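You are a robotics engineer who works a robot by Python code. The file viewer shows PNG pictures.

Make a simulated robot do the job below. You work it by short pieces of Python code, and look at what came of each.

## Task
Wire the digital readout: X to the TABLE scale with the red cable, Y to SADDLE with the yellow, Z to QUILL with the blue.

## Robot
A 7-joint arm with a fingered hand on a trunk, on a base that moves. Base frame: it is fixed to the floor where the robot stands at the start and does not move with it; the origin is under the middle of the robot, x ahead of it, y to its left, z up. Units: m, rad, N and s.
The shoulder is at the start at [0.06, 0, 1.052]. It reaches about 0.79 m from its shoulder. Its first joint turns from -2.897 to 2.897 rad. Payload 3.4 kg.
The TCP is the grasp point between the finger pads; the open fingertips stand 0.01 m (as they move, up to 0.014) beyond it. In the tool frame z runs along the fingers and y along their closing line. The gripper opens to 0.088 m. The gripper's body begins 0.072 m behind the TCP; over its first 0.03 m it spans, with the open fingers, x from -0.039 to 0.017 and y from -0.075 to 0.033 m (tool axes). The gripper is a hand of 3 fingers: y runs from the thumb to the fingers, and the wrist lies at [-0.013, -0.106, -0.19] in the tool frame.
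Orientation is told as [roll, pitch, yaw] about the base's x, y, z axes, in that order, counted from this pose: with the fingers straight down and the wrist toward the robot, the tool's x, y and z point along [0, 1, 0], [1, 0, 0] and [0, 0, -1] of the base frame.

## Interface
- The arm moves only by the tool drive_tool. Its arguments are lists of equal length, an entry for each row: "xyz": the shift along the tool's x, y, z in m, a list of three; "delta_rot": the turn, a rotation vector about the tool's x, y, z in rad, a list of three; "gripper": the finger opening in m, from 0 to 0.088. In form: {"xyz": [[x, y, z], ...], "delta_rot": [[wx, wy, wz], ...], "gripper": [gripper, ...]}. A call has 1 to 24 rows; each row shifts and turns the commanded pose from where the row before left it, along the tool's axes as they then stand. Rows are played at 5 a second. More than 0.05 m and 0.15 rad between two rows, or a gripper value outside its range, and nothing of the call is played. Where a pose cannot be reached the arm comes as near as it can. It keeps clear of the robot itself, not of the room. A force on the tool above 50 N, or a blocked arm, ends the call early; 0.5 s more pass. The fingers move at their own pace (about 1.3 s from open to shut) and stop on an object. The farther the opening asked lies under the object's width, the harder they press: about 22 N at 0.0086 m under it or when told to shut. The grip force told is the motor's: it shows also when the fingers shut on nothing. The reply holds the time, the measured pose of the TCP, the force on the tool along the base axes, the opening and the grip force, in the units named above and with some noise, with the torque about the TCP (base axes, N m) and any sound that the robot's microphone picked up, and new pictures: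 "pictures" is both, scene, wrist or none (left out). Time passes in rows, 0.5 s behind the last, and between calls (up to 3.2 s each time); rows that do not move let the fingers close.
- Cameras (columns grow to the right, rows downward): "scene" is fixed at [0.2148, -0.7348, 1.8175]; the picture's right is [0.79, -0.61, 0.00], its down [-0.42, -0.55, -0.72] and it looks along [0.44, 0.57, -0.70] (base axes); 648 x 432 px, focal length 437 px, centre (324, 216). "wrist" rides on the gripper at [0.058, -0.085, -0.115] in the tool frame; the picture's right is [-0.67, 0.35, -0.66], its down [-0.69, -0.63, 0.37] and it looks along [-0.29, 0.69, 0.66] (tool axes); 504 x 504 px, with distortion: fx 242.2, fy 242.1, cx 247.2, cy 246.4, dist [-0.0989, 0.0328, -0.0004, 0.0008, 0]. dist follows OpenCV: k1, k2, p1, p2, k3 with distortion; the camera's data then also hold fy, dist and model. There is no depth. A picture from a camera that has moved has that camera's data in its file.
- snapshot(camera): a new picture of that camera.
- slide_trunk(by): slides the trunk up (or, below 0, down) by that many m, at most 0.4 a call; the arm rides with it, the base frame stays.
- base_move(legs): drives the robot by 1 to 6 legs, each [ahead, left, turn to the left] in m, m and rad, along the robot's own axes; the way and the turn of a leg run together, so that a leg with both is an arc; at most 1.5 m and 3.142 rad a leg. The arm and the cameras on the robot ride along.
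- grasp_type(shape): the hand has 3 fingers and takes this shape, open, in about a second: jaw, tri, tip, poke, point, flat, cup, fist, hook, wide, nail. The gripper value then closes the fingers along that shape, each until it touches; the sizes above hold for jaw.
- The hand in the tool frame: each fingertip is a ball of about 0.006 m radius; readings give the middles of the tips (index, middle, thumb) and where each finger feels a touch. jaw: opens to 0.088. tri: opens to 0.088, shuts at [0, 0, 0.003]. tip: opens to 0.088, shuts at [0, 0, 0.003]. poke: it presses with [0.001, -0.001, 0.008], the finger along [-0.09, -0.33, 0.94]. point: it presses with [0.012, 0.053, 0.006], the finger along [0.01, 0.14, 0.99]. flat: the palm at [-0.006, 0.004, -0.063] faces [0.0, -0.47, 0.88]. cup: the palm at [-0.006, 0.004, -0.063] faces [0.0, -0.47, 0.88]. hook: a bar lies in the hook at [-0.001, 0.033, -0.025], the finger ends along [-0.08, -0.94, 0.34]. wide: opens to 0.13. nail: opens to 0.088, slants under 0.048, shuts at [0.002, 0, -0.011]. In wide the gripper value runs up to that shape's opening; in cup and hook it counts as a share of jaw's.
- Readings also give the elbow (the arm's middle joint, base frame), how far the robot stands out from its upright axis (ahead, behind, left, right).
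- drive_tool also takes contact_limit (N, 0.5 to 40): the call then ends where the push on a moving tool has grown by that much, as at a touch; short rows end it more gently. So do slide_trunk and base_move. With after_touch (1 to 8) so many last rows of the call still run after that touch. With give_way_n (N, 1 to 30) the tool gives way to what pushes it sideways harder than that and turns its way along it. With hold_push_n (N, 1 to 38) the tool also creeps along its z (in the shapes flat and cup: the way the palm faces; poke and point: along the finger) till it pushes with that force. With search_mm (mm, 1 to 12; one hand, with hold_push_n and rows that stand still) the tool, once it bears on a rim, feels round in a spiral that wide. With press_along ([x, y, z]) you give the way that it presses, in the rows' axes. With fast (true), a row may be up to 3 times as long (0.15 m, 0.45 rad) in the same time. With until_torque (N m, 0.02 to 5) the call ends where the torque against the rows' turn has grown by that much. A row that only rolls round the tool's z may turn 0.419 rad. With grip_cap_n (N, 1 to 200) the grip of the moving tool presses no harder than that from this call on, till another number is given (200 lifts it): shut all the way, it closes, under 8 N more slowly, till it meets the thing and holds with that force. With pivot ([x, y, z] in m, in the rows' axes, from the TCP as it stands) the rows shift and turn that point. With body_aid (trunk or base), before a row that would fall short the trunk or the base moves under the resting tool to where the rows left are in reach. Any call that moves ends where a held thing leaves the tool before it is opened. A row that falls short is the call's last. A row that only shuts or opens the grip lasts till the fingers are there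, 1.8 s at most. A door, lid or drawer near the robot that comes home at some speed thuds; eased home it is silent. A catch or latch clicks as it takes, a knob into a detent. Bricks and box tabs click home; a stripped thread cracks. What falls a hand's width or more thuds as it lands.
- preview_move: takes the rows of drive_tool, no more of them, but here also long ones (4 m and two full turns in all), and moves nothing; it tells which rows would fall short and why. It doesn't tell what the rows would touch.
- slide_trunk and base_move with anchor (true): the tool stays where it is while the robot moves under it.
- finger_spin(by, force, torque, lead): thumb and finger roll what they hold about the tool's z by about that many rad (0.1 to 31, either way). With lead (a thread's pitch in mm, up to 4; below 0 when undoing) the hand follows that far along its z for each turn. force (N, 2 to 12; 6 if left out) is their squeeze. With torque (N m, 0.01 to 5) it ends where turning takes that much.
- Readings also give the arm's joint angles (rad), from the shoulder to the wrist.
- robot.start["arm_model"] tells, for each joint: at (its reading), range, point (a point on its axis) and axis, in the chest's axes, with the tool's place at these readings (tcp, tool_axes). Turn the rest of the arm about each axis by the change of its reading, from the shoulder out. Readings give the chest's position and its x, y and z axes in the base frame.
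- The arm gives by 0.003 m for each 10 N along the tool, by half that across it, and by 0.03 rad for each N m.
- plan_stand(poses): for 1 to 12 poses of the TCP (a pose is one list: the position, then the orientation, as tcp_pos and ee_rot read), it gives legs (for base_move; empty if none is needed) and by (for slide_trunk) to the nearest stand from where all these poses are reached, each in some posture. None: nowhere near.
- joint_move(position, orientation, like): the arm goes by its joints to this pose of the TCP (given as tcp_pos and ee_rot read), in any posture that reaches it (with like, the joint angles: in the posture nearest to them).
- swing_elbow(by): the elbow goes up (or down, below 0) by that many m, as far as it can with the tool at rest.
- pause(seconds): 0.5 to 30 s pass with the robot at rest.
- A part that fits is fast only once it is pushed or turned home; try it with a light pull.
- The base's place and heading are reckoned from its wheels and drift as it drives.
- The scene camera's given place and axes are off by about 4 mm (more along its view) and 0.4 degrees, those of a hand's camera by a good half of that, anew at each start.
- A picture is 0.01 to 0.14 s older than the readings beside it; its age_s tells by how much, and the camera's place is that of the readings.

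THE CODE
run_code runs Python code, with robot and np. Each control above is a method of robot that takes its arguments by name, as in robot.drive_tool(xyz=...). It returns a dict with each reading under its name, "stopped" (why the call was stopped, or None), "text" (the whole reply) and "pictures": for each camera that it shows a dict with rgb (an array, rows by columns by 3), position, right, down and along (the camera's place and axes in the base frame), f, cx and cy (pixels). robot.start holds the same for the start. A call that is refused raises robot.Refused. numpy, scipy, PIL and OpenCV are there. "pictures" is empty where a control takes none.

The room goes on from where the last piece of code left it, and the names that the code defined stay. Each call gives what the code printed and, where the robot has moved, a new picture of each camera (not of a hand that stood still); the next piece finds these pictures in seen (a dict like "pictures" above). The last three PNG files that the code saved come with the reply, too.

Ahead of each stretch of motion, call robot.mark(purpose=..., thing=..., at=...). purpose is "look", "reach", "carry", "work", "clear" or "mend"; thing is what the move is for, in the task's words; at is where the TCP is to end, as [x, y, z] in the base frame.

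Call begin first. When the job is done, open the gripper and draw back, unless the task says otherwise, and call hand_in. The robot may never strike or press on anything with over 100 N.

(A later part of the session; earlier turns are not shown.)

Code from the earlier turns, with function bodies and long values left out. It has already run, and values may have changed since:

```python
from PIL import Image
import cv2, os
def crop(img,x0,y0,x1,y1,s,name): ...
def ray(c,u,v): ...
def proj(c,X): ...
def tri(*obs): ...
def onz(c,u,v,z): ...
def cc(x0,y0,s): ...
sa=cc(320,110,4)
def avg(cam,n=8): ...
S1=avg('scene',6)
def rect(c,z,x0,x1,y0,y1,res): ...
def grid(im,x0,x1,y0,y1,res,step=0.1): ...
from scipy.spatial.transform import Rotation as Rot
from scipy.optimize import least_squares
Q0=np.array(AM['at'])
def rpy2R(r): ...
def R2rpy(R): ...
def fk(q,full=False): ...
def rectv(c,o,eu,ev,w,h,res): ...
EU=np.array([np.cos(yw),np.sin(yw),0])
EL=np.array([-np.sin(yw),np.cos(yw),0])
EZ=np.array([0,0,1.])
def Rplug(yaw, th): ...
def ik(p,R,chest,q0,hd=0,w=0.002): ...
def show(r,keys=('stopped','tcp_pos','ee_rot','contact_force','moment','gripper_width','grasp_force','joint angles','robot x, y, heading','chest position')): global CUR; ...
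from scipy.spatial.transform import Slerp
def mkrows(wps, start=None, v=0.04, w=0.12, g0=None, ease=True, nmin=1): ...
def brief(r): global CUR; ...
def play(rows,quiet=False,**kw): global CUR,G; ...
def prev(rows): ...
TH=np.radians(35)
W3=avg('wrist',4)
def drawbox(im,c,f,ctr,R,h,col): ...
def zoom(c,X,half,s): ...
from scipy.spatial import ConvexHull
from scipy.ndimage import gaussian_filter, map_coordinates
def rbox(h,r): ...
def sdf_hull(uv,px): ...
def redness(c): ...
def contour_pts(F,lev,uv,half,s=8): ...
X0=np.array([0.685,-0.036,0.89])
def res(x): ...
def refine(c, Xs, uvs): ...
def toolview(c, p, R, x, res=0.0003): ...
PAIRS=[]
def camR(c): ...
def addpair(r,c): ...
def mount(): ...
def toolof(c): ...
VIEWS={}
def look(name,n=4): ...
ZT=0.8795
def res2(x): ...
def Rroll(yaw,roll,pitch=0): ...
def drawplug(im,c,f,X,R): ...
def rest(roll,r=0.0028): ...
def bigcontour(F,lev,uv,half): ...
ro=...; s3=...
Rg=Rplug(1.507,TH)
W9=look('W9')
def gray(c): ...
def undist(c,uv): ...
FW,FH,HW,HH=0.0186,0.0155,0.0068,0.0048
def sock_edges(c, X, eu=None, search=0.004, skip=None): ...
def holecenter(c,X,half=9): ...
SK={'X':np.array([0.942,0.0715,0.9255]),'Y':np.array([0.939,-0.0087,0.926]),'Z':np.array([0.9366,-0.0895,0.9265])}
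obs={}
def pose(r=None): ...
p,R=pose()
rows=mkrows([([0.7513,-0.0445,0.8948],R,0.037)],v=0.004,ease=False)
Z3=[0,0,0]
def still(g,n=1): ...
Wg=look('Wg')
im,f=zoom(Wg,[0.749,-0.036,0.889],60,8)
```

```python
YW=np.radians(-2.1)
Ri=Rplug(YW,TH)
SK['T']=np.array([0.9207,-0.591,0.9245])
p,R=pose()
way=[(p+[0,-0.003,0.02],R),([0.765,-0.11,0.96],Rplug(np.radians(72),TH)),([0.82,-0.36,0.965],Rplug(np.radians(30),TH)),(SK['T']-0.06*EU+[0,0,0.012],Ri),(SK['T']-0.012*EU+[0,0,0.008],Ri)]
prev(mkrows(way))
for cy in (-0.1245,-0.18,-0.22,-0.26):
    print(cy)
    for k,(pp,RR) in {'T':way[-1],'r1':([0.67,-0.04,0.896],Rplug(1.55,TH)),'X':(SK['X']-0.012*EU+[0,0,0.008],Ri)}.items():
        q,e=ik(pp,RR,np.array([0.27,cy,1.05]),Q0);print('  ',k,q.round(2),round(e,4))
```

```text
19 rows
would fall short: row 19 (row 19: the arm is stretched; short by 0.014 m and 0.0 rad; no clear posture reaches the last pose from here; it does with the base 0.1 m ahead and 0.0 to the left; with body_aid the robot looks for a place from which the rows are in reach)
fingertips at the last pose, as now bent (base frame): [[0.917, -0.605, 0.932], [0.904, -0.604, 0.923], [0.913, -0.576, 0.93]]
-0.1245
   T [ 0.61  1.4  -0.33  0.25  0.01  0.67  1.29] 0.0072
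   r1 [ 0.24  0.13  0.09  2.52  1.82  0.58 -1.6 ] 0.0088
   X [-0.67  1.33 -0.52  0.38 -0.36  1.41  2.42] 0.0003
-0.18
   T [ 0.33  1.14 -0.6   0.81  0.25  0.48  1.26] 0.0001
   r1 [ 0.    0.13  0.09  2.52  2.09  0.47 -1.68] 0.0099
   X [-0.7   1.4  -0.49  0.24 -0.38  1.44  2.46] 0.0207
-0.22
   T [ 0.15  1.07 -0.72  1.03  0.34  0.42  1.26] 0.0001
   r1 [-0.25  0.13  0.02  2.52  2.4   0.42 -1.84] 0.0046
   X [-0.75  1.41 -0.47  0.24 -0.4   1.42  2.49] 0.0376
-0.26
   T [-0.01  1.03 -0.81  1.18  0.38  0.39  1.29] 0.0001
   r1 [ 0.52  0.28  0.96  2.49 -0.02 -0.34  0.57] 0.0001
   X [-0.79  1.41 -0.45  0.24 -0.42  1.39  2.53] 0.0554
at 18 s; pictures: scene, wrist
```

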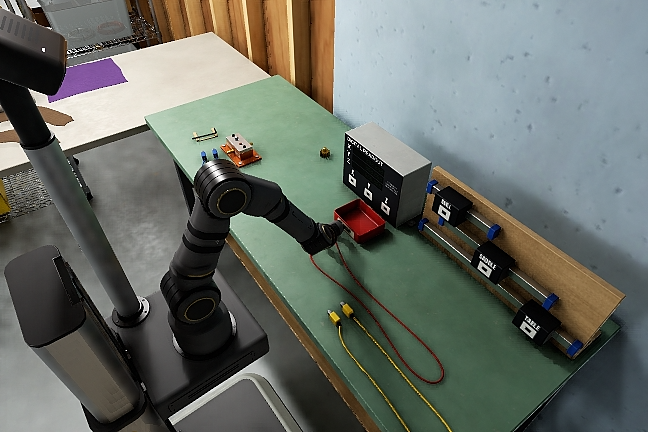

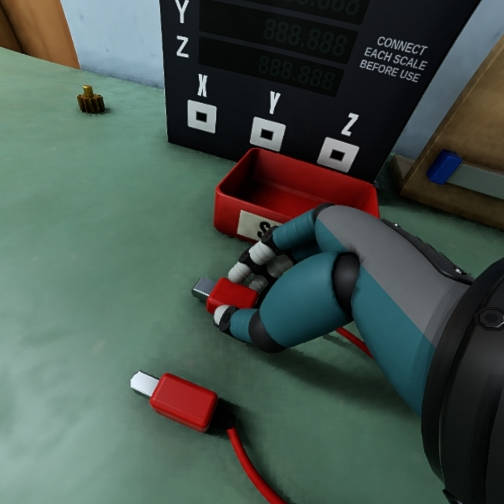

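```python
robot.mark(purpose='carry',thing='red cable plug to the TABLE scale',at=[0.905,-0.591,0.933])
G=0.004
p,R=pose()
rows=mkrows([(p+[0,-0.002,0.012],R),([0.757,-0.075,0.945],Rplug(np.radians(80),TH)),([0.775,-0.15,0.96],Rplug(np.radians(66),TH))],v=0.022)
r=play(rows)
Wh=look('Wh')
def handcrop(c,s=9): return cv2.resize(c['rgb'][255:345,175:275],None,fx=s,fy=s,interpolation=cv2.INTER_CUBIC)
Image.fromarray(np.hstack([handcrop(Wg,7),handcrop(Wh,7)])).save('a.png')
```

```text
time: 20.7
tcp_pos: [0.7738, -0.1492, 0.9575]
ee_rot: [0.609, 0.002, -0.414]
contact_force: [-0.2, -0.4, 0.0]
moment: [0.0, 0.0, 0.02]
gripper_width: 0.0175
grasp_force: 15.6
fingertips: [[0.0047, 0.0127, 0.0032], [-0.0101, 0.0158, 0.0031], [0.0006, -0.0115, 0.0017]]
touch: [[0.0035, 0.0128, 0.0081], [-0.0093, 0.0123, 0.0028], [-0.0008, -0.0093, 0.0017]]
joint angles: [0.166, 0.15, -0.14, 2.217, 1.595, 0.408, -1.091]
joints allow a turn about the tool's z of: [0.0, -2.793]
at 21 s; pictures: scene, wrist, a.png
```

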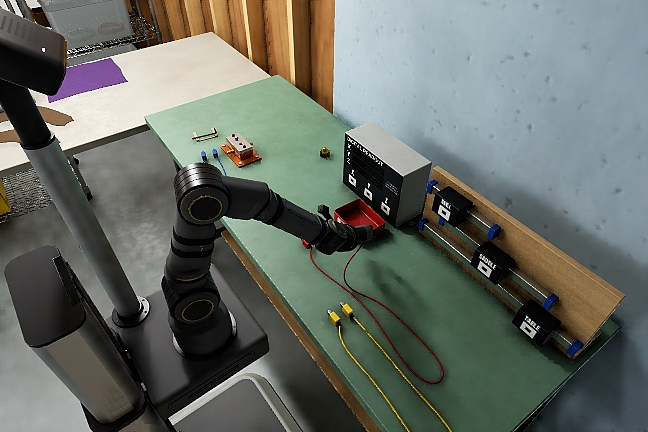

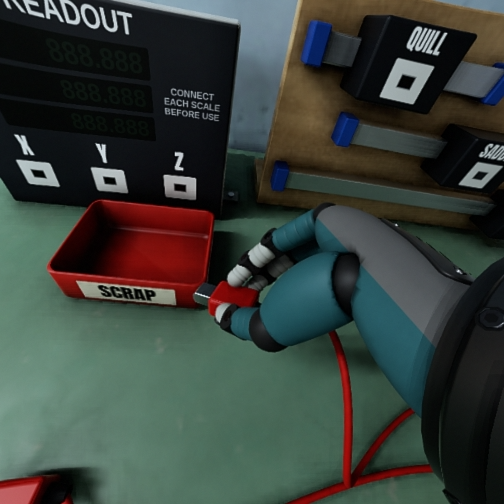

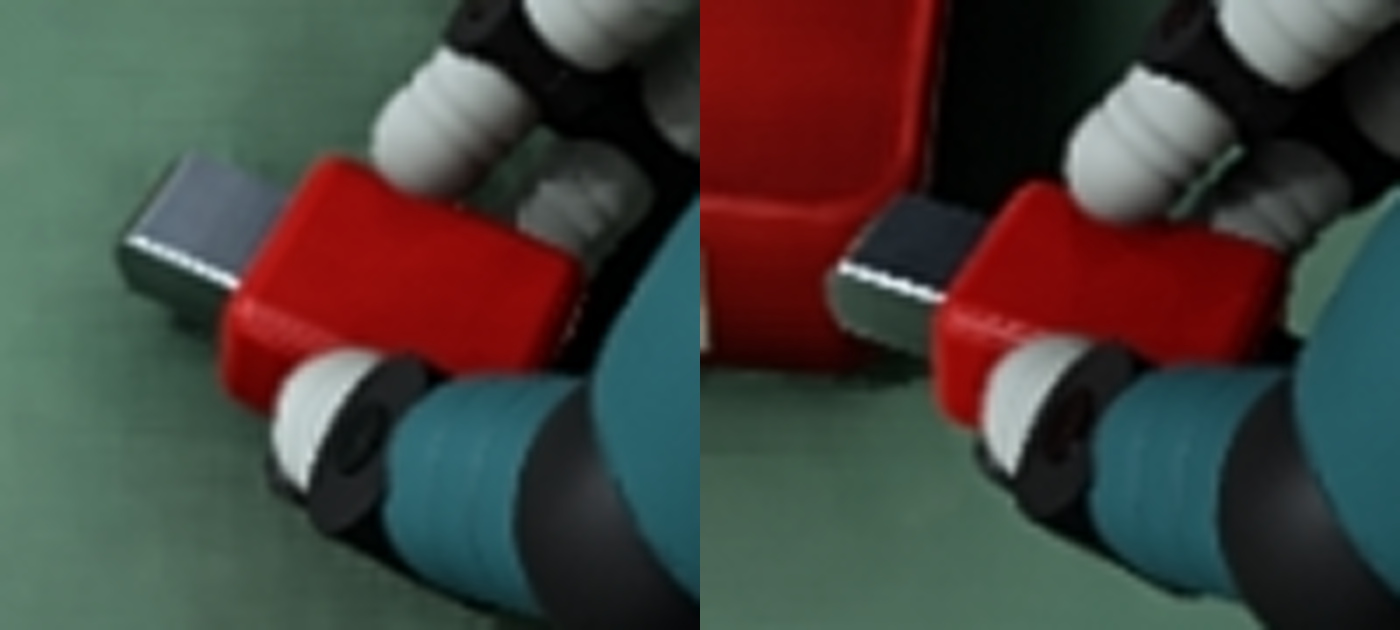

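```python
def hc(c,s=14,g=0.7,x0=185,y0=265,w=85,h=65):
    im=cv2.resize(c['rgb'][y0:y0+h,x0:x0+w],None,fx=s,fy=s,interpolation=cv2.INTER_CUBIC)
    return (255*(im/255.)**g).astype(np.uint8),(lambda uv:(np.array(uv)-[x0,y0]+.5)*s-.5)
Image.fromarray(hc(Wg)[0]).save('a.png');Image.fromarray(hc(Wh)[0]).save('b.png')
```

```text
at 21 s; pictures: a.png, b.png
```

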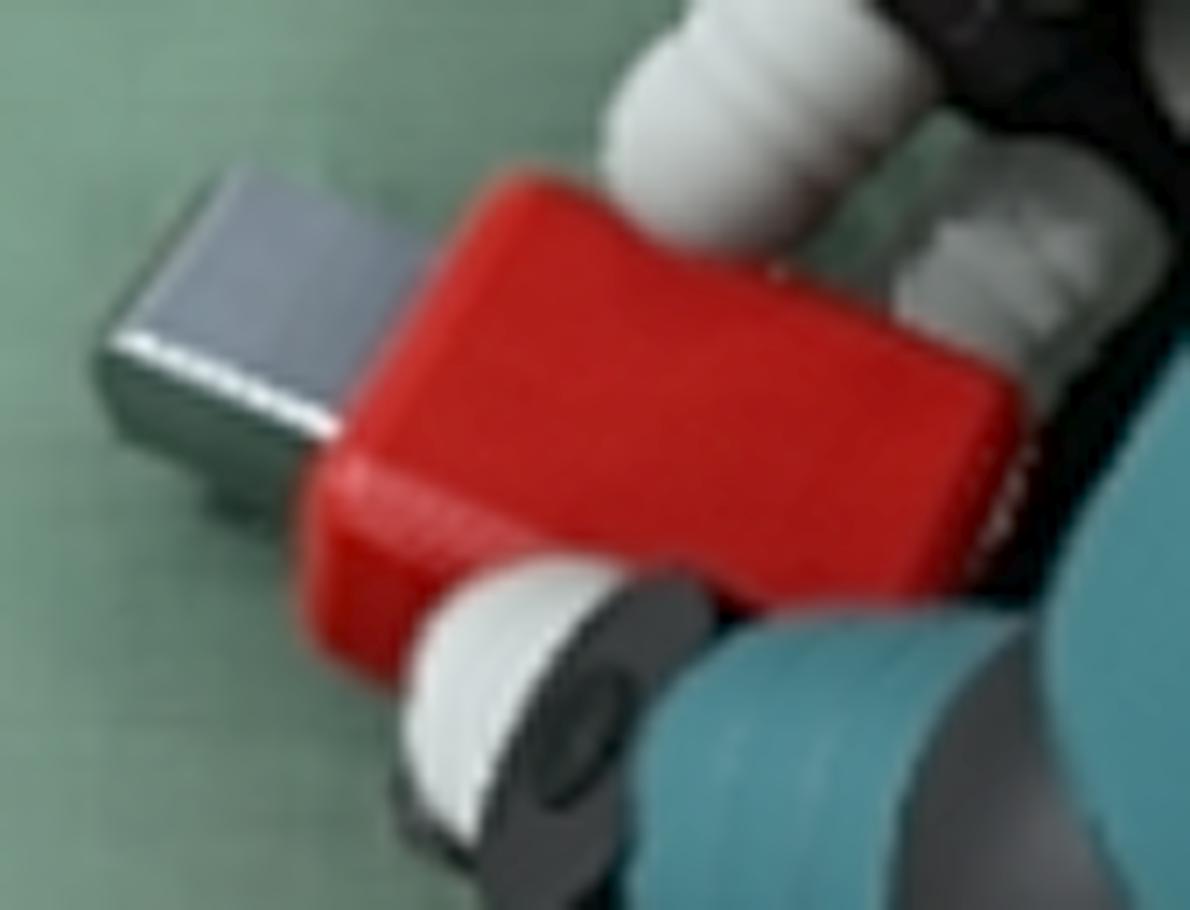

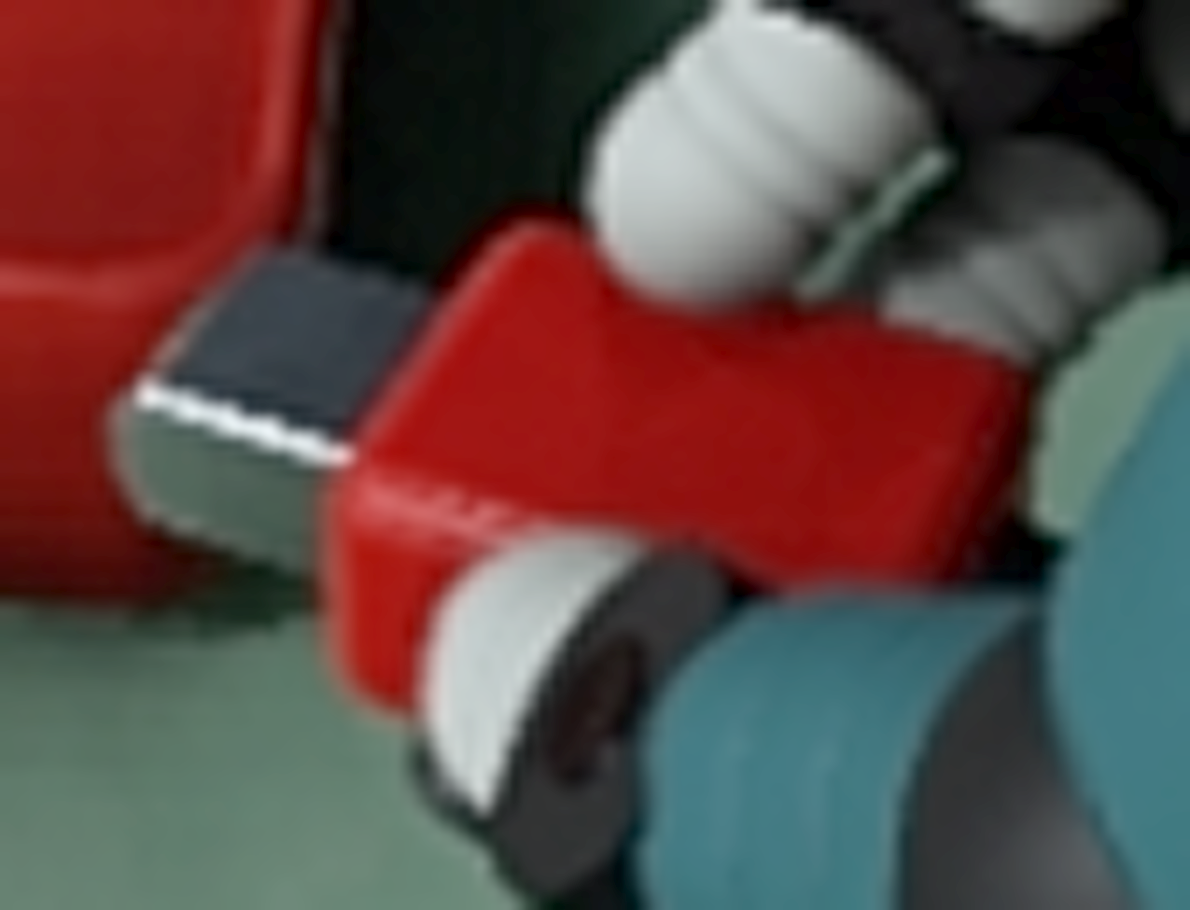

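```python
def camtool():
    tm,Rm=mount();c=dict(W3);c.pop('rgb');c.update(position=tm,right=Rm[:,0],down=Rm[:,1],along=Rm[:,2]);return c
def RH(th): # columns: forward, left, up of a level plug, in tool axes
    return np.array([[np.cos(th),0,np.sin(th)],[0,-1,0],[np.sin(th),0,-np.cos(th)]]).T
HB=np.array([0.014,0.011,0.0075]);RB=0.0028
def tipcloud(L=0.0265,hw=0.006,hh=0.004,ch=0.002,chw=0.001):
    return np.array([[x,sy*(hw-dw),sz*(hh-d)] for x,d,dw in((0.011,0,0),(L-ch,0,0),(L,ch,chw)) for sy in(-1,1) for sz in(-1,1)])
def uncrop(pts,s=14,x0=185,y0=265): return (np.array(pts,float)+.5)/s-.5+[x0,y0]
def plugpose(x,th): return RH(th)@x[:3],RH(th)@Rot.from_euler('ZYX',x[3:6]).as_matrix()
def plugres(x,th,ob,dims=None):
    c=camtool();X,R=plugpose(x,th);hb=HB if dims is None else dims[:3];tc=tipcloud() if dims is None else tipcloud(*dims[3:6])
    L=tc[:,0].max();hw=tc[:,1].max();hh=tc[:,2].max()
    out=[sdf_hull(proj(c,rbox(hb,RB)@R.T+X),ob['body']),sdf_hull(proj(c,tc@R.T+X),ob['tip'])]
    if 'line' in ob:
        e=proj(c,np.array([[L-0.0015,hw-.0003,hh-.0003],[0.014,hw-.0003,hh-.0003]])@R.T+X);t=(e[1]-e[0])/np.linalg.norm(e[1]-e[0]);n=np.array([-t[1],t[0]])
        out.append(2*(ob['line']-e[0])@n)
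    return np.concatenate(out)/0.3
def touchres(x,th,ob):
    X,R=plugpose(x,th);o=[]
    for t in ob['touch']:
        q=np.abs(R.T@(np.array(t)-X))-(HB-0.001);o.append((np.linalg.norm(np.maximum(q,0))+min(q.max(),0)-0.001)/0.001)
    return np.array(o)
def showplug(c,x,th,name,**kw):
    im,f=hc(c,**kw);ct=camtool();X,R=plugpose(x,th)
    for pts,col in ((rbox(HB,RB),(255,255,0)),(tipcloud(),(0,255,255))):
        uv=f(proj(ct,pts@R.T+X));cv2.polylines(im,[np.round(uv[ConvexHull(uv).vertices]).astype(np.int32)],True,col,1)
    drawbox(im,ct,f,X+R[:,0]*0.01925,R,np.array([.00525,.006,.004]),(255,0,255))
    if name: Image.fromarray(im).save(name)
    return im
obg=dict(body=uncrop([(492,187),(530,168),(570,178),(820,280),(950,340),(1015,378),(298,540),(297,610),(325,660),(385,692),(440,255),(385,345),(335,430)]),
 tip=uncrop([(245,160),(330,195),(420,232),(210,190),(150,275),(95,365),(115,430),(190,475)]),line=uncrop([(115,340),(335,428)]),
 touch=[[0.0052,0.0122,0.0043],[-0.0098,0.0118,0.0031],[-0.0002,-0.0103,0.002]])
obh=dict(body=uncrop([(500,228),(540,215),(580,228),(860,310),(950,335),(1025,370),(325,500),(325,620),(350,695),(400,722),(435,310),(385,385)]),
 tip=uncrop([(280,248),(360,268),(430,290),(235,275),(180,340),(115,415),(110,460),(150,525),(250,555),(315,575)]),line=uncrop([(138,392),(350,455)]),
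 touch=[[0.0035,0.0128,0.0081],[-0.0093,0.0123,0.0028],[-0.0008,-0.0093,0.0017]])
for ob,c,nm in ((obg,Wg,'a.png'),(obh,Wh,'b.png')):
    s=least_squares(lambda x:np.r_[plugres(x,TH,ob),touchres(x,TH,ob)],[0.002,0,-0.008,0,0,0],x_scale=[.001]*3+[.05]*3,loss='soft_l1')
    J=s.jac;print('pos mm',(s.x[:3]*1000).round(1),'yaw pitch roll',np.degrees(s.x[3:]).round(1),'sd',(np.sqrt(np.diag(np.linalg.inv(J.T@J)))*([1000]*3+[57]*3)).round(1),s.fun.round(1))
    showplug(c,s.x,TH,nm)
```

```text
pos mm [ 2.7  2.3 -8.3] yaw pitch roll [ 0.5 -0.7  3.2] sd [0.2 0.5 0.7 0.8 1.2 1.4] [-0.6  0.7  0.9  0.9 -0.7  0.3  1.9  0.5  1.7  2.6 -0.1  0.1 -0.2  1.1  0.4  0.5 -1.4 -1.9  0.3 -0.2 -0.1  1.5 -1.3  3.5  3.  -1.4]
pos mm [ 1.7  2.4 -8.9] yaw pitch roll [ 1.8  8.9 13.2] sd [0.3 0.6 1.  0.7 1.  0.9] [ 0.4  1.6  0.6 -0.6 -0.6  1.1 -0.2  0.   0.4  1.5  0.8  0.2  0.3  0.9  0.5 -2.6 -3.   0.1  1.9  0.6  0.3  0.2  0.1 -0.5  3.2  3.1 -2.5]
at 21 s; pictures: a.png, b.png
```

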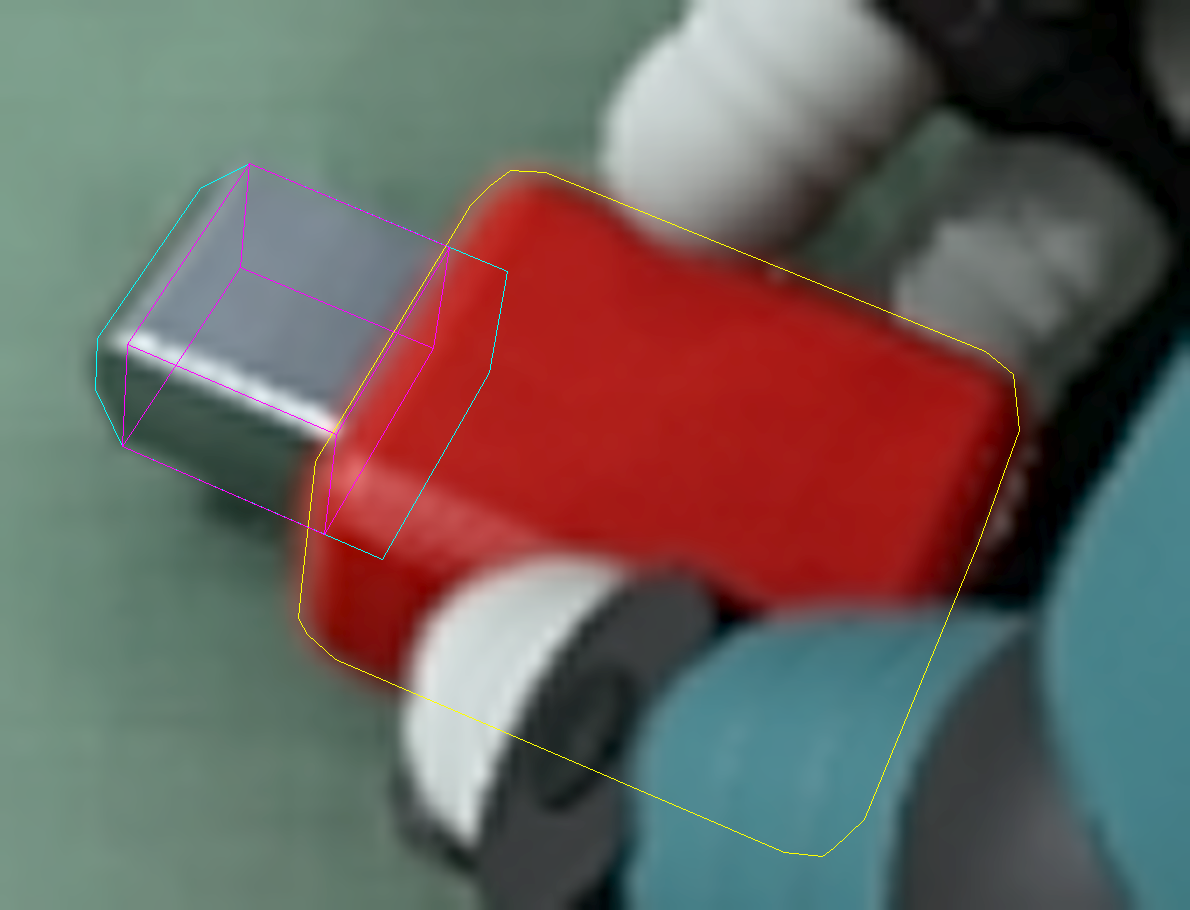

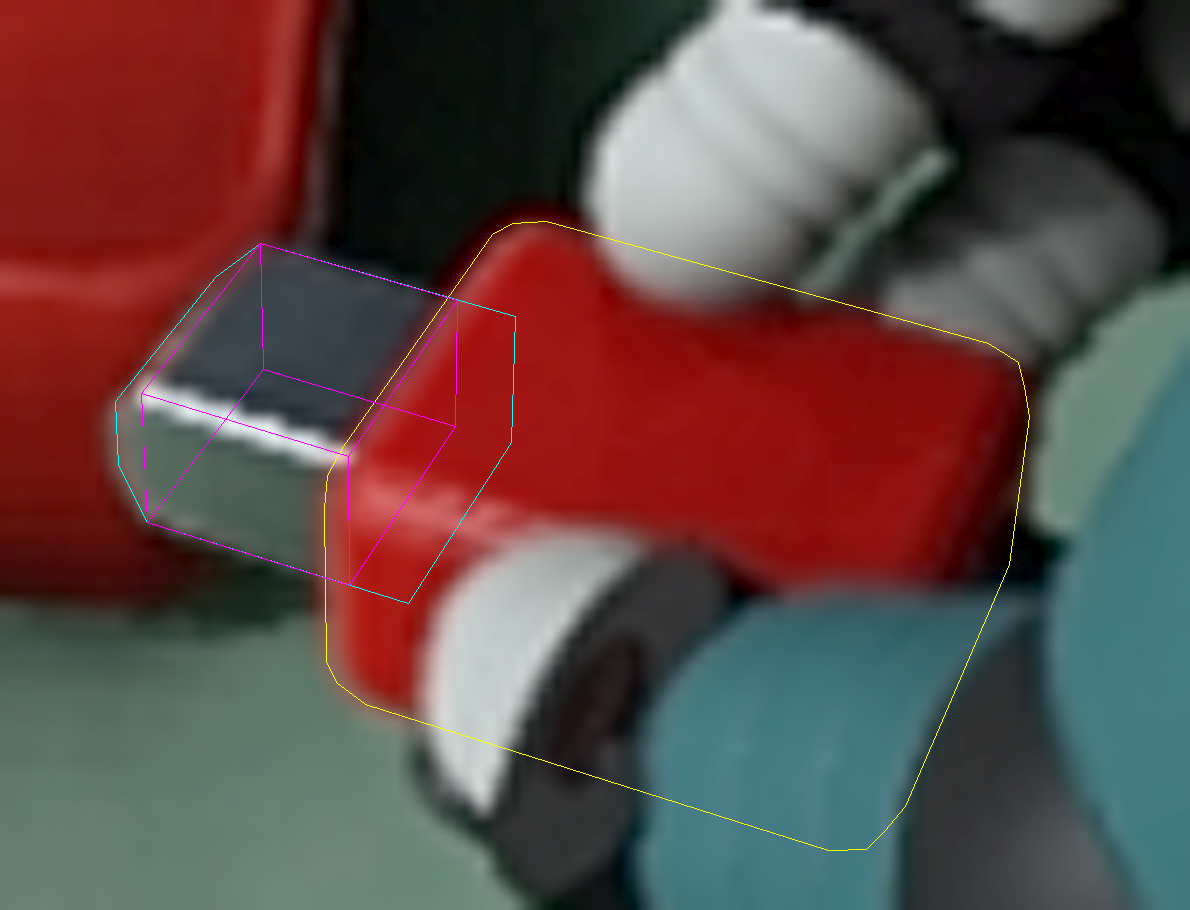

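```python
Sh=avg('scene',6)
im,f=zoom(Sh,Wh['position'],30,16);im=(255*(im/255.)**0.55).astype(np.uint8)
drawbox(im,Sh,f,Wh['position'],camR(Wh),np.array([.015,.015,.01]),(255,255,0))
Image.fromarray(im).save('a.png')
```

```text
at 21 s; pictures: a.png
```

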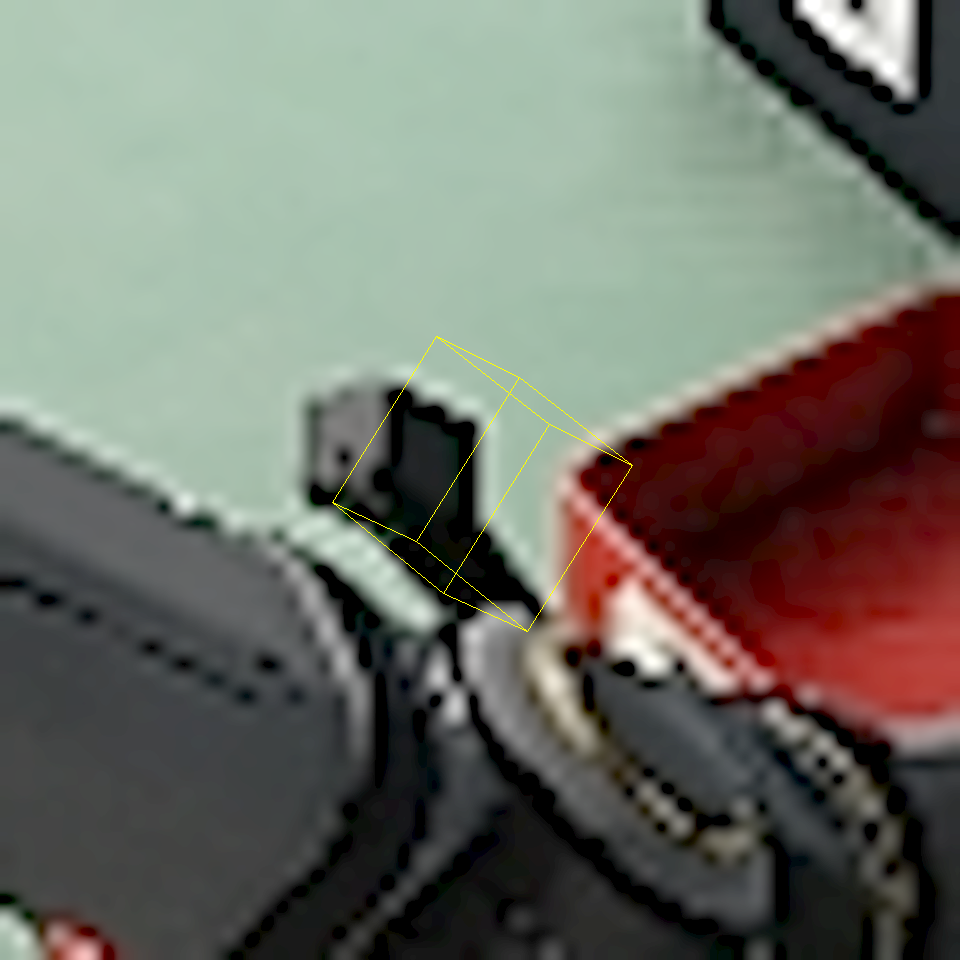

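```python
names=['W3','W4','W5','W6','W8','W9','Wg','Wh']
for n,pr in zip(names,PAIRS[1:]): VIEWS[n]['tool']=(pr[0],pr[1])
VIEWS['W2']['tool']=(np.array([0.6555,-0.1592,1.2927]),rpy2R([-0.002,-0.003,0.006]))
def look(name,n=4):
    c=avg('wrist',n);VIEWS[name]=c;addpair(CUR,c);c['tool']=(PAIRS[-1][0],PAIRS[-1][1]);c['r']={k:v for k,v in CUR.items() if k!='pictures'};return c
tm0,Rm0=mount()
print('cam rot vs tool rot (mrad)',np.array([Rot.from_matrix(Rm0.T@R.T@Rc).as_rotvec()*1000 for p,R,pc,Rc in PAIRS]).round(1))
def toolest(c):
    p,R=c['tool'];R2=camR(c)@Rm0.T;Rr=Rot.from_matrix([R,R,R2]).mean().as_matrix()
    return (p+np.array(c['position'])-R2@tm0)/2,Rr
def mkcam(c,m,d=np.zeros(6)):
    p,R=toolest(c);R=Rot.from_rotvec(d[3:]).as_matrix()@R;p=p+d[:3]
    Rc=R@Rot.from_rotvec(m[3:]).as_matrix()@Rm0
    e=dict(c);e.update(position=p+R@(tm0+m[:3]),right=Rc[:,0],down=Rc[:,1],along=Rc[:,2]);return e
def sockres(c,E,und,X,yaw,dims,bias=0):
    # distance (in px) of edge points from the model edges
    eu=np.array([np.sin(yaw),-np.cos(yaw),0]);Rc=np.c_[c['right'],c['down'],c['along']];out=np.zeros(len(E))
    for nm in (0,1):
        hw,hh=dims[2*nm:2*nm+2]
        for side,(n,t,hn) in enumerate(((eu,EZ,hw),(-eu,EZ,hw),(EZ,eu,hh),(-EZ,eu,hh))):
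            m=(E[:,0]==nm)&(E[:,1]==side)
            if not m.any(): continue
            A=Rc.T@(X+hn*n-c['position']);l=np.cross(A,Rc.T@t);l/=np.linalg.norm(l[:2]);l*=np.sign(l@(Rc.T@n))
            out[m]=(und[m]@l[:2]+l[2])*c['f']-bias*(1 if nm==0 else -1)
    return out
OBS={}
def observe(n,k,X=None):
    c=VIEWS[n];X=SK[k] if X is None else X
    hcn=holecenter(c,X);o,d=ray(c,*hcn);X2=o+d*((X-o)@EU)/(d@EU)
    E=sock_edges(c,X2,search=0.0045);OBS[(n,k)]=(E,undist(c,E[:,2:]));return len(E)
for n in ['W2']+names: print(n,[observe(n,k) for k in 'XYZ'])
PC={}
for n in ['W2','W3','W4','W5','W6','W9','Wg','W8']:
    c=VIEWS[n];uv=proj(c,[0.685,-0.039,0.891])[0];k=contour_pts(redness(c),0.15,uv,16 if n=='W2' else 42);PC[n]=k[::max(1,len(k)//40)]
vn=['W2']+names
def ba(x):
    m=x[:6];o=x[6:9];yaw=x[9];sp=x[10];dims=x[11:15];eb=x[15];pl=x[16:25];out=[m[:3]/0.0023,m[3:]/0.0045,[(pl[3]-0.880)/0.0007]]
    for i,n in enumerate(vn):
        d=x[25+6*i:31+6*i];c=mkcam(VIEWS[n],m,d);out+=[d[:3]/0.0006,d[3:]/0.0015]
        for j,k in enumerate('XYZ'):
            E,und=OBS[(n,k)];out.append(sockres(c,E,und,o+(1-j)*sp*np.array([-np.sin(yaw),np.cos(yaw),0]),yaw,dims,eb)/0.3)
        if n in PC:
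            pts=rbox(pl[4:7],pl[7])@Rot.from_euler('z',pl[2]).as_matrix().T+[pl[0],pl[1],pl[3]+pl[6]]
            out.append((sdf_hull(proj(c,pts),PC[n])-pl[8])/0.4)
    return np.concatenate(out)
x0=np.r_[np.zeros(6),SK['Y'],YW,0.0805,FW,FH,HW,HH,0,0.685,-0.039,1.56,0.88,0.014,0.0074,0.011,0.0028,0.4,np.zeros(6*len(vn))]
sc_=np.r_[[.001]*3,[.003]*3,[.001]*3,.01,[.001]*5,.3,.001,.001,.03,[.001]*5,.3,([.001]*3+[.003]*3)*len(vn)]
sB=least_squares(ba,x0,x_scale=sc_,loss='soft_l1',max_nfev=25)
sd=np.sqrt(np.diag(np.linalg.inv(sB.jac.T@sB.jac)))
np.set_printoptions(precision=5)
print(np.c_[sB.x[:25],sd[:25]]);print(sB.x[25:].reshape(-1,6)*1000);print(np.median(abs(sB.fun)))
```

```text
cam rot vs tool rot (mrad) [[-0.8  1.4 -0.2]
 [ 0.9 -1.  -4.2]
 [-1.4 -1.  -1.1]
 [ 0.5  0.4  1. ]
 [ 0.4 -0.5  2.1]
 [-1.   0.1  2.1]
 [ 0.  -0.4  1.3]
 [ 0.2  0.6 -1.1]
 [ 1.1  0.5  0.2]]
W2 [56, 56, 56]
W3 [56, 56, 53]
W4 [56, 56, 56]
W5 [56, 56, 56]
W6 [56, 56, 56]
W8 [56, 56, 56]
W9 [56, 56, 56]
Wg [56, 56, 50]
Wh [56, 56, 56]
[[-0.00033  0.00118]
 [ 0.00113  0.0017 ]
 [ 0.0033   0.00117]
 [ 0.00008  0.00149]
 [ 0.0012   0.00072]
 [ 0.00157  0.00297]
 [ 0.93745  0.00191]
 [-0.00971  0.0014 ]
 [ 0.92389  0.00105]
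 [-0.02906  0.00291]
 [ 0.07968  0.0002 ]
 [ 0.01809  0.00007]
 [ 0.01503  0.00006]
 [ 0.00665  0.00005]
 [ 0.0047   0.00005]
 [ 0.0281   0.03726]
 [ 0.68562  0.00168]
 [-0.03797  0.0013 ]
 [ 1.55275  0.00341]
 [ 0.88035  0.00077]
 [ 0.01401  0.00011]
 [ 0.00741  0.00007]
 [ 0.01044  0.00026]
 [ 0.00285  0.00011]
 [ 0.33902  0.09964]]
[[ 0.02759  0.20594 -0.00006 -0.11716 -0.17243  0.36756]
 [-0.37196 -0.83767  0.03828 -0.162   -0.51641  0.98893]
 [-0.1652   0.69395  1.11552  0.39927 -0.7616  -0.54415]
 [-0.0639   0.23321  0.14243 -0.08444  0.45365 -1.44588]
 [ 0.07811 -0.55681 -0.2782  -0.59561  0.16981 -1.21376]
 [ 0.59608 -0.32956 -0.37345  0.31644  1.25466 -0.7187 ]
 [-1.12989  0.15093 -0.94688  0.94178  0.47767  0.97713]
 [ 0.40166  0.72571  0.09463 -0.51779  0.0616   0.93679]
 [ 0.22078 -0.33133  0.04814 -0.14719 -0.48777  0.37116]]
0.2645506508395953
at 21 s; pictures: none, as the robot has not moved
```

```python
MM=np.zeros(6)
def camtool(m=None):
    m=MM if m is None else m
    Rm=Rot.from_rotvec(m[3:]).as_matrix()@Rm0;c=dict(W3);c.pop('rgb');c.update(position=tm0+m[:3],right=Rm[:,0],down=Rm[:,1],along=Rm[:,2]);return c
ig=vn.index('Wg')
def ba2(x):
    global MM
    m=x[:6];MM=m;pl=x[16:25];y=x[-10:-4];td=x[-4:]
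    dims=np.r_[pl[4],pl[6],pl[5],td[:3]]
    X,R=plugpose(y,TH);pt,Rt=toolest(VIEWS['Wg']);Rw=Rt@R
    return np.r_[ba(x[:-10]),plugres(y,TH,obg,dims)*0.7,(X[1]-0.00085)/0.0005,((pt+Rt@X)[2]-0.880-pl[5])/0.0007,Rw[2,0]/0.01,Rw[2,1]/0.025,(x[10]-0.08)/0.0001,(pl[6]-0.011)/0.0003,(td[:3]-[0.0265,0.006,0.004])/[0.001,0.0003,0.0003],td[3]]
x0=np.r_[sB.x,0.003,-0.001,-0.0085,0,0,0,0.0265,0.006,0.004,0]
sC=least_squares(ba2,x0,x_scale=np.r_[sc_,[.001]*3,[.03]*3,[.001]*3,1],loss='soft_l1',max_nfev=25)
sd=np.sqrt(np.diag(np.linalg.inv(sC.jac.T@sC.jac)))
print(np.c_[sC.x[:25],sd[:25]]);print(sC.x[-10:]);print(sC.fun[-36:].round(1))
MM=sC.x[:6].copy()
```

```text
[[-0.00035  0.00125]
 [ 0.00492  0.00087]
 [ 0.00195  0.00112]
 [ 0.00074  0.00165]
 [ 0.00098  0.00072]
 [ 0.00688  0.00336]
 [ 0.94199  0.00097]
 [-0.01166  0.00141]
 [ 0.92358  0.00091]
 [-0.03311  0.00331]
 [ 0.07996  0.0001 ]
 [ 0.01815  0.00005]
 [ 0.01511  0.00005]
 [ 0.00667  0.00005]
 [ 0.00472  0.00005]
 [ 0.02683  0.03729]
 [ 0.68904  0.00086]
 [-0.03897  0.00138]
 [ 1.54894  0.00375]
 [ 0.8801   0.00063]
 [ 0.01409  0.0001 ]
 [ 0.00746  0.00007]
 [ 0.01097  0.00015]
 [ 0.00291  0.0001 ]
 [ 0.23645  0.08796]]
[ 0.00267 -0.0006  -0.00829 -0.01469 -0.00252  0.02009  0.02632  0.00588  0.00413  0.     ]
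[-0.4  0.   0.6 -0.4  0.3  0.4  0.7 -0.2 -0.6  0.6 -0.   0.6  1.   0.  -0.1 -0.4  0.9  0.   0.2 -1.  -1.1  0.6  0.4 -0.3  0.5 -2.3 -0.5 -0.1  0.
  0.9 -0.4 -0.1 -0.2 -0.4  0.4  0. ]
at 21 s; pictures: none, as the robot has not moved
```

```python
HB=np.array([0.01409,0.01097,0.00746]);RB=0.0029
tipcloud.__defaults__=(0.0263,0.0059,0.0041,0.002,0.001)
DIMS=np.array([0.01815,0.01511,0.00667,0.00472])
def fitplug(ob,th=TH,x0=(0.002,0,-0.008,0,0,0)):
    s=least_squares(lambda x:np.r_[plugres(x,th,ob),touchres(x,th,ob)],x0,x_scale=[.001]*3+[.05]*3,loss='soft_l1')
    J=s.jac;print('pos mm',(s.x[:3]*1000).round(1),'yaw pitch roll',np.degrees(s.x[3:]).round(1),'sd',(np.sqrt(np.diag(np.linalg.inv(J.T@J)))*([1000]*3+[57]*3)).round(1),s.fun.round(1));return s.x
xg=fitplug(obg);xh=fitplug(obh)
def toolfor(xp,th,S,gap,yaw,up=0,left=0):
    # tool pose that puts the plug's nose 'gap' in front of socket S (negative: inside)
    X,R=plugpose(xp,th);Rw=Rot.from_euler('z',yaw).as_matrix();Rt=Rw@R.T
    return S+Rw@np.array([-gap-0.0263,left,up])-Rt@X,Rt
YW=-0.034
pT,RT=toolfor(xh,TH,SK['T'],-0.0125,YW);print(pT,R2rpy(RT))
p,R=pose()
way=[([0.82,-0.38,0.965],Slerp([0,1],Rot.from_matrix([R,RT]))(0.55).as_matrix()),(pT-0.05*EU+[0,0,0.006],RT),(pT+0.006*EU,RT)]
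prev(mkrows(way))
print(ik(pT,RT,np.array([0.27,-0.1245,1.05]),Q0))
```

```text
pos mm [ 2.5 -0.3 -7.7] yaw pitch roll [-0.7 -0.1  2.6] sd [0.2 0.5 0.8 0.8 1.2 1.6] [-0.3  0.7  0.7  0.9 -0.4 -1.   1.1 -0.1  0.7  1.1  0.1 -0.1 -0.7  1.3  0.   0.3 -1.3 -1.7  0.5 -0.  -0.8  1.4 -2.3  1.   0.7 -0.2]
pos mm [ 1.8 -0.9 -9.3] yaw pitch roll [ 1.4  8.7 12.9] sd [0.2 0.4 0.6 0.7 1.1 0.9] [ 0.2  1.5  0.4 -0.6 -0.7 -0.6 -0.6 -0.5 -0.2  0.8  0.6  0.1 -0.2  0.5  0.1 -2.8 -3.1  0.3  2.1 -0.  -0.4 -0.5  0.4 -0.4  0.6 -0.1  0.6]
[ 0.90386 -0.58752  0.93297] [ 0.76907 -0.22065 -1.62993]
15 rows
every row is in reach
fingertips at the last pose, as now bent (base frame): [[0.916, -0.6, 0.938], [0.905, -0.605, 0.929], [0.913, -0.576, 0.93]]
(array([ 0.2743 ,  1.27583, -0.86617,  0.88118,  0.67715,  0.14709,  1.05112]), np.float64(0.00018932886095764171))
at 21 s; pictures: scene, wrist
```

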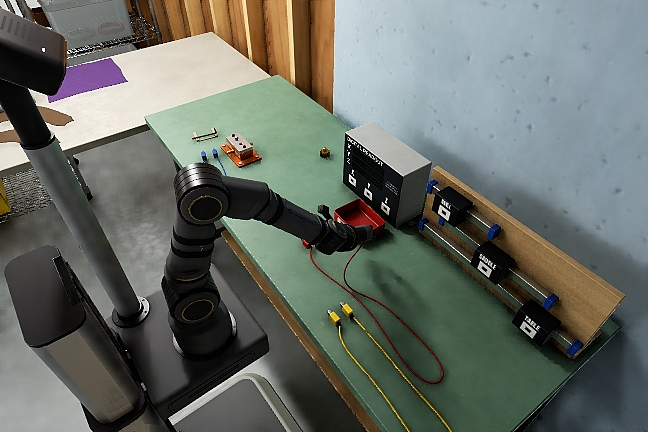

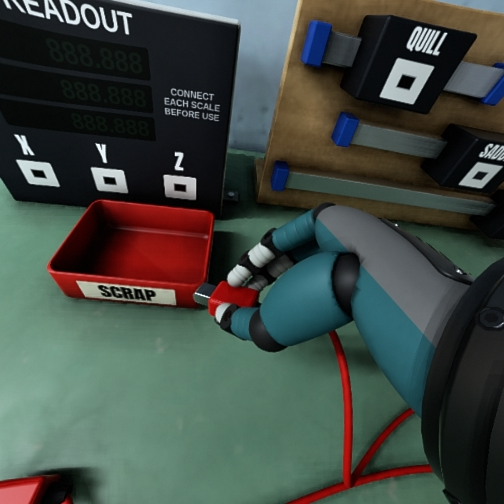

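```python
def CAM(n): return mkcam(VIEWS[n],MM)
SK['Y']=sC.x[6:9].copy();yy=sC.x[9];EL=np.array([-np.sin(yy),np.cos(yy),0]);EU=np.array([np.cos(yy),np.sin(yy),0]);YW=yy
SK['X']=SK['Y']+0.08*EL;SK['Z']=SK['Y']-0.08*EL
# bring the scene camera into the same frame
sp_={'X':sa(130,282),'Y':sa(193,338),'Z':sa(262,394)}
SC,dx=refine(S1,np.array([SK[k] for k in 'XYZ']+[[0.689,-0.039,0.891]]),np.array([sp_[k] for k in 'XYZ']+[proj(S1,X0)[0]+[0.39,0.02]]));print(dx)
ch_=CAM('Wh')
for k,uv,w in (('Q',sa(497,411),(407,81)),('S',sa(657,637),(483,175))):
    X,e=tri((SC,*uv),(ch_,*w));SK[k]=X;print(k,X,e,(X-SK['Y'])@EU)
o,d=ray(SC,*sa(832,878));SK['T']=o+d*((SK['Q']-o)@EU)/(d@EU);print(SK['T'])
xh[5]-=0.02
p,R=pose();pT,RT=toolfor(xh,TH,SK['T'],0.035,YW,up=0.003)
way=[([0.815,-0.38,0.965],Slerp([0,1],Rot.from_matrix([R,RT]))(0.6).as_matrix()),(pT+[-0.008,0.035,0.012],Slerp([0,1],Rot.from_matrix([R,RT]))(0.97).as_matrix()),(pT,RT)]
rows=mkrows(way,v=0.03,w=0.09)
r=play(rows)
c=look('T1');Image.fromarray(c['rgb'][150:430,60:340]).resize((1120,1120),Image.BICUBIC).save('a.png')
```

```text
[ 0.00188  0.00046 -0.00104 -0.00196 -0.00284  0.00187]
Q [ 0.93223 -0.29258  1.06407] [0.00049 0.00049] -0.00044856047807312967
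S [ 0.92504 -0.44239  0.99493] [0.00052 0.00052] -0.0026792038439863875
[ 0.92233 -0.59158  0.92454]
time: 25.0
tcp_pos: [0.8609, -0.5861, 0.9363]
ee_rot: [0.773, -0.201, -1.628]
contact_force: [-0.2, -0.3, 0.6]
moment: [0.01, -0.01, -0.02]
gripper_width: 0.0172
grasp_force: 15.3
fingertips: [[0.0045, 0.0122, 0.002], [-0.009, 0.0151, 0.0029], [-0.0005, -0.013, 0.0026]]
touch: [[0.0015, 0.013, 0.0095], [-0.0086, 0.0129, 0.0022], [-0.0009, -0.0086, 0.0013]]
joint angles: [0.295, 1.063, -0.688, 1.196, 2.494, 0.051, -0.984]
joints allow a turn about the tool's z of: [0.873, -1.745]
at 25 s; pictures: scene, wrist, a.png
```

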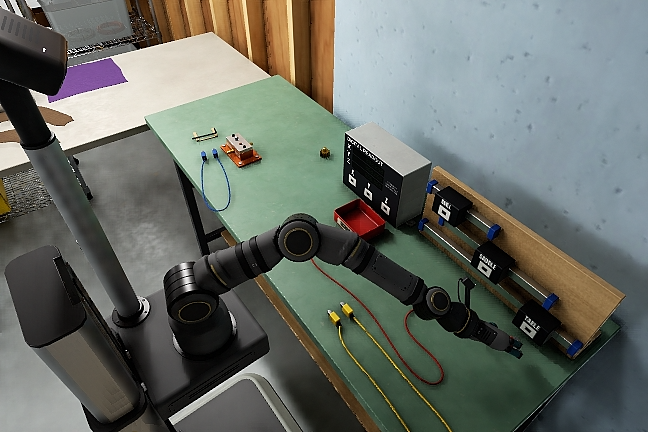

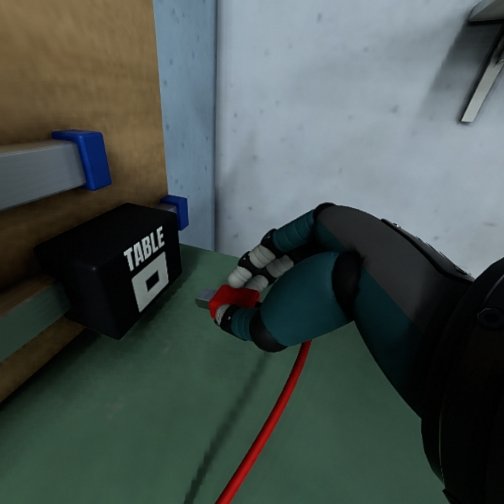

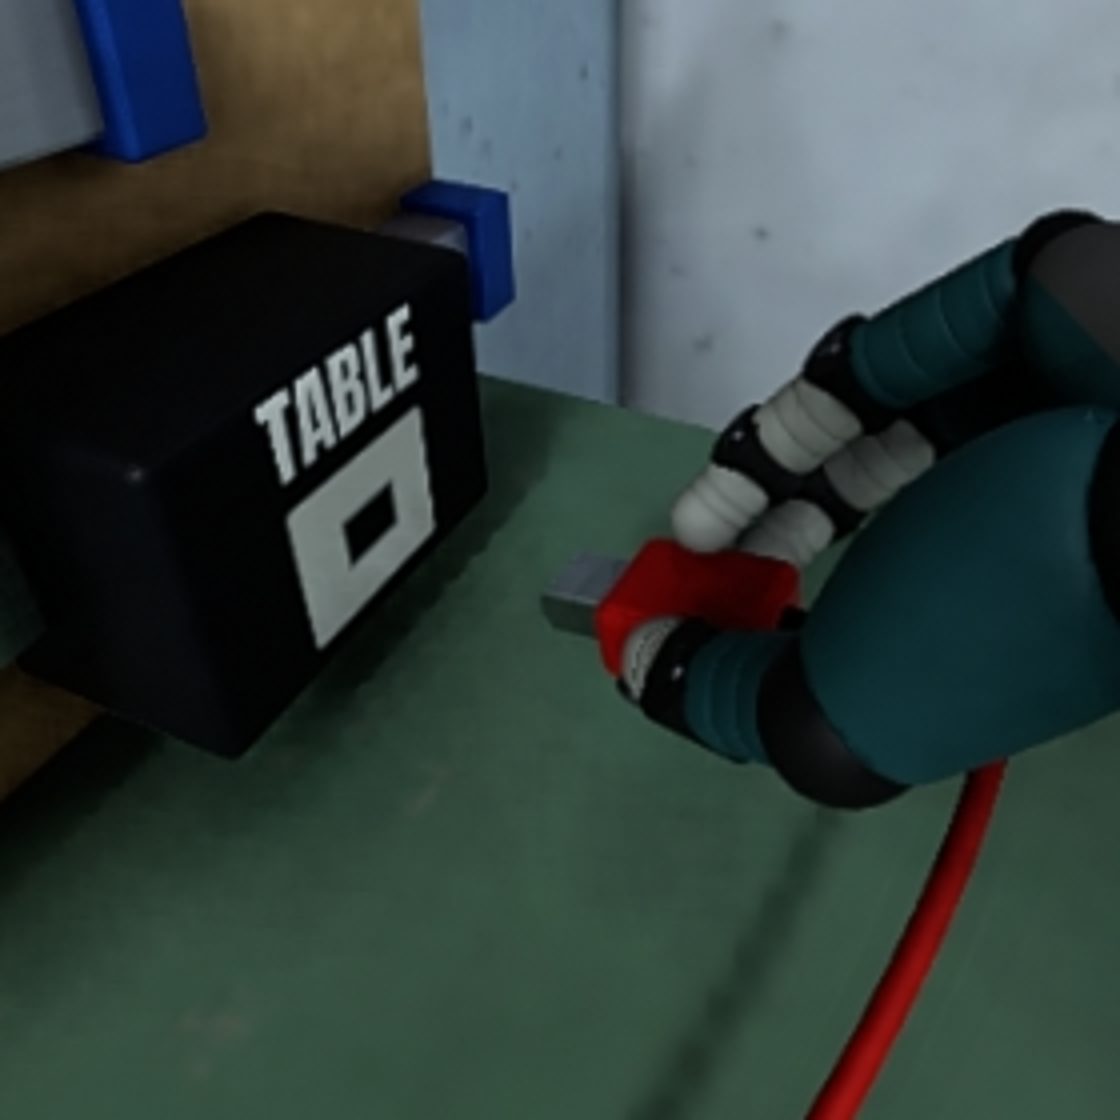

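```python
def fitsock(n,k,X=None,draw=None,yaw=None):
    c=CAM(n);X=SK[k] if X is None else X;yaw=YW if yaw is None else yaw
    for it,sr in enumerate((0.006,0.003,0.003)):
        E=sock_edges(c,X,search=sr);und=undist(c,E[:,2:])
        s=least_squares(lambda x:sockres(c,E,und,x,yaw,DIMS,0.03)/0.25,X,x_scale=.001,loss='soft_l1');X=s.x
    OBS[(n,k)]=(E,und)
    s2=least_squares(lambda x:sockres(c,E,und,x[:3],x[3],DIMS,0.03)/0.25,np.r_[X,yaw],x_scale=[.001]*3+[.02],loss='soft_l1')
    print(k,len(E),X,'sd',np.sqrt(np.diag(np.linalg.inv(s.jac.T@s.jac))),'med',np.median(abs(s.fun)).round(2),'free yaw',s2.x)
    if draw:
        im,f=zoom(c,X,45,9)
        for e in E: cv2.circle(im,tuple(np.round(f(e[2:])).astype(int)),2,(255,0,0),-1)
        for hw,hh in (DIMS[:2],DIMS[2:]): drawbox(im,c,f,X,np.c_[EU,EL,EZ],np.array([0,hw,hh]),(0,255,255))
        Image.fromarray(im).save(draw)
    return X
XT=fitsock('T1','T',draw='b.png')
Image.fromarray(hc(VIEWS['T1'],g=0.55)[0]).save('a.png')
```

```text
T 56 [ 0.92612 -0.59183  0.92406] sd [0.00029 0.00031 0.00034] med 0.38 free yaw [ 0.92596 -0.59163  0.92425 -0.02995]
at 25 s; pictures: b.png, a.png
```

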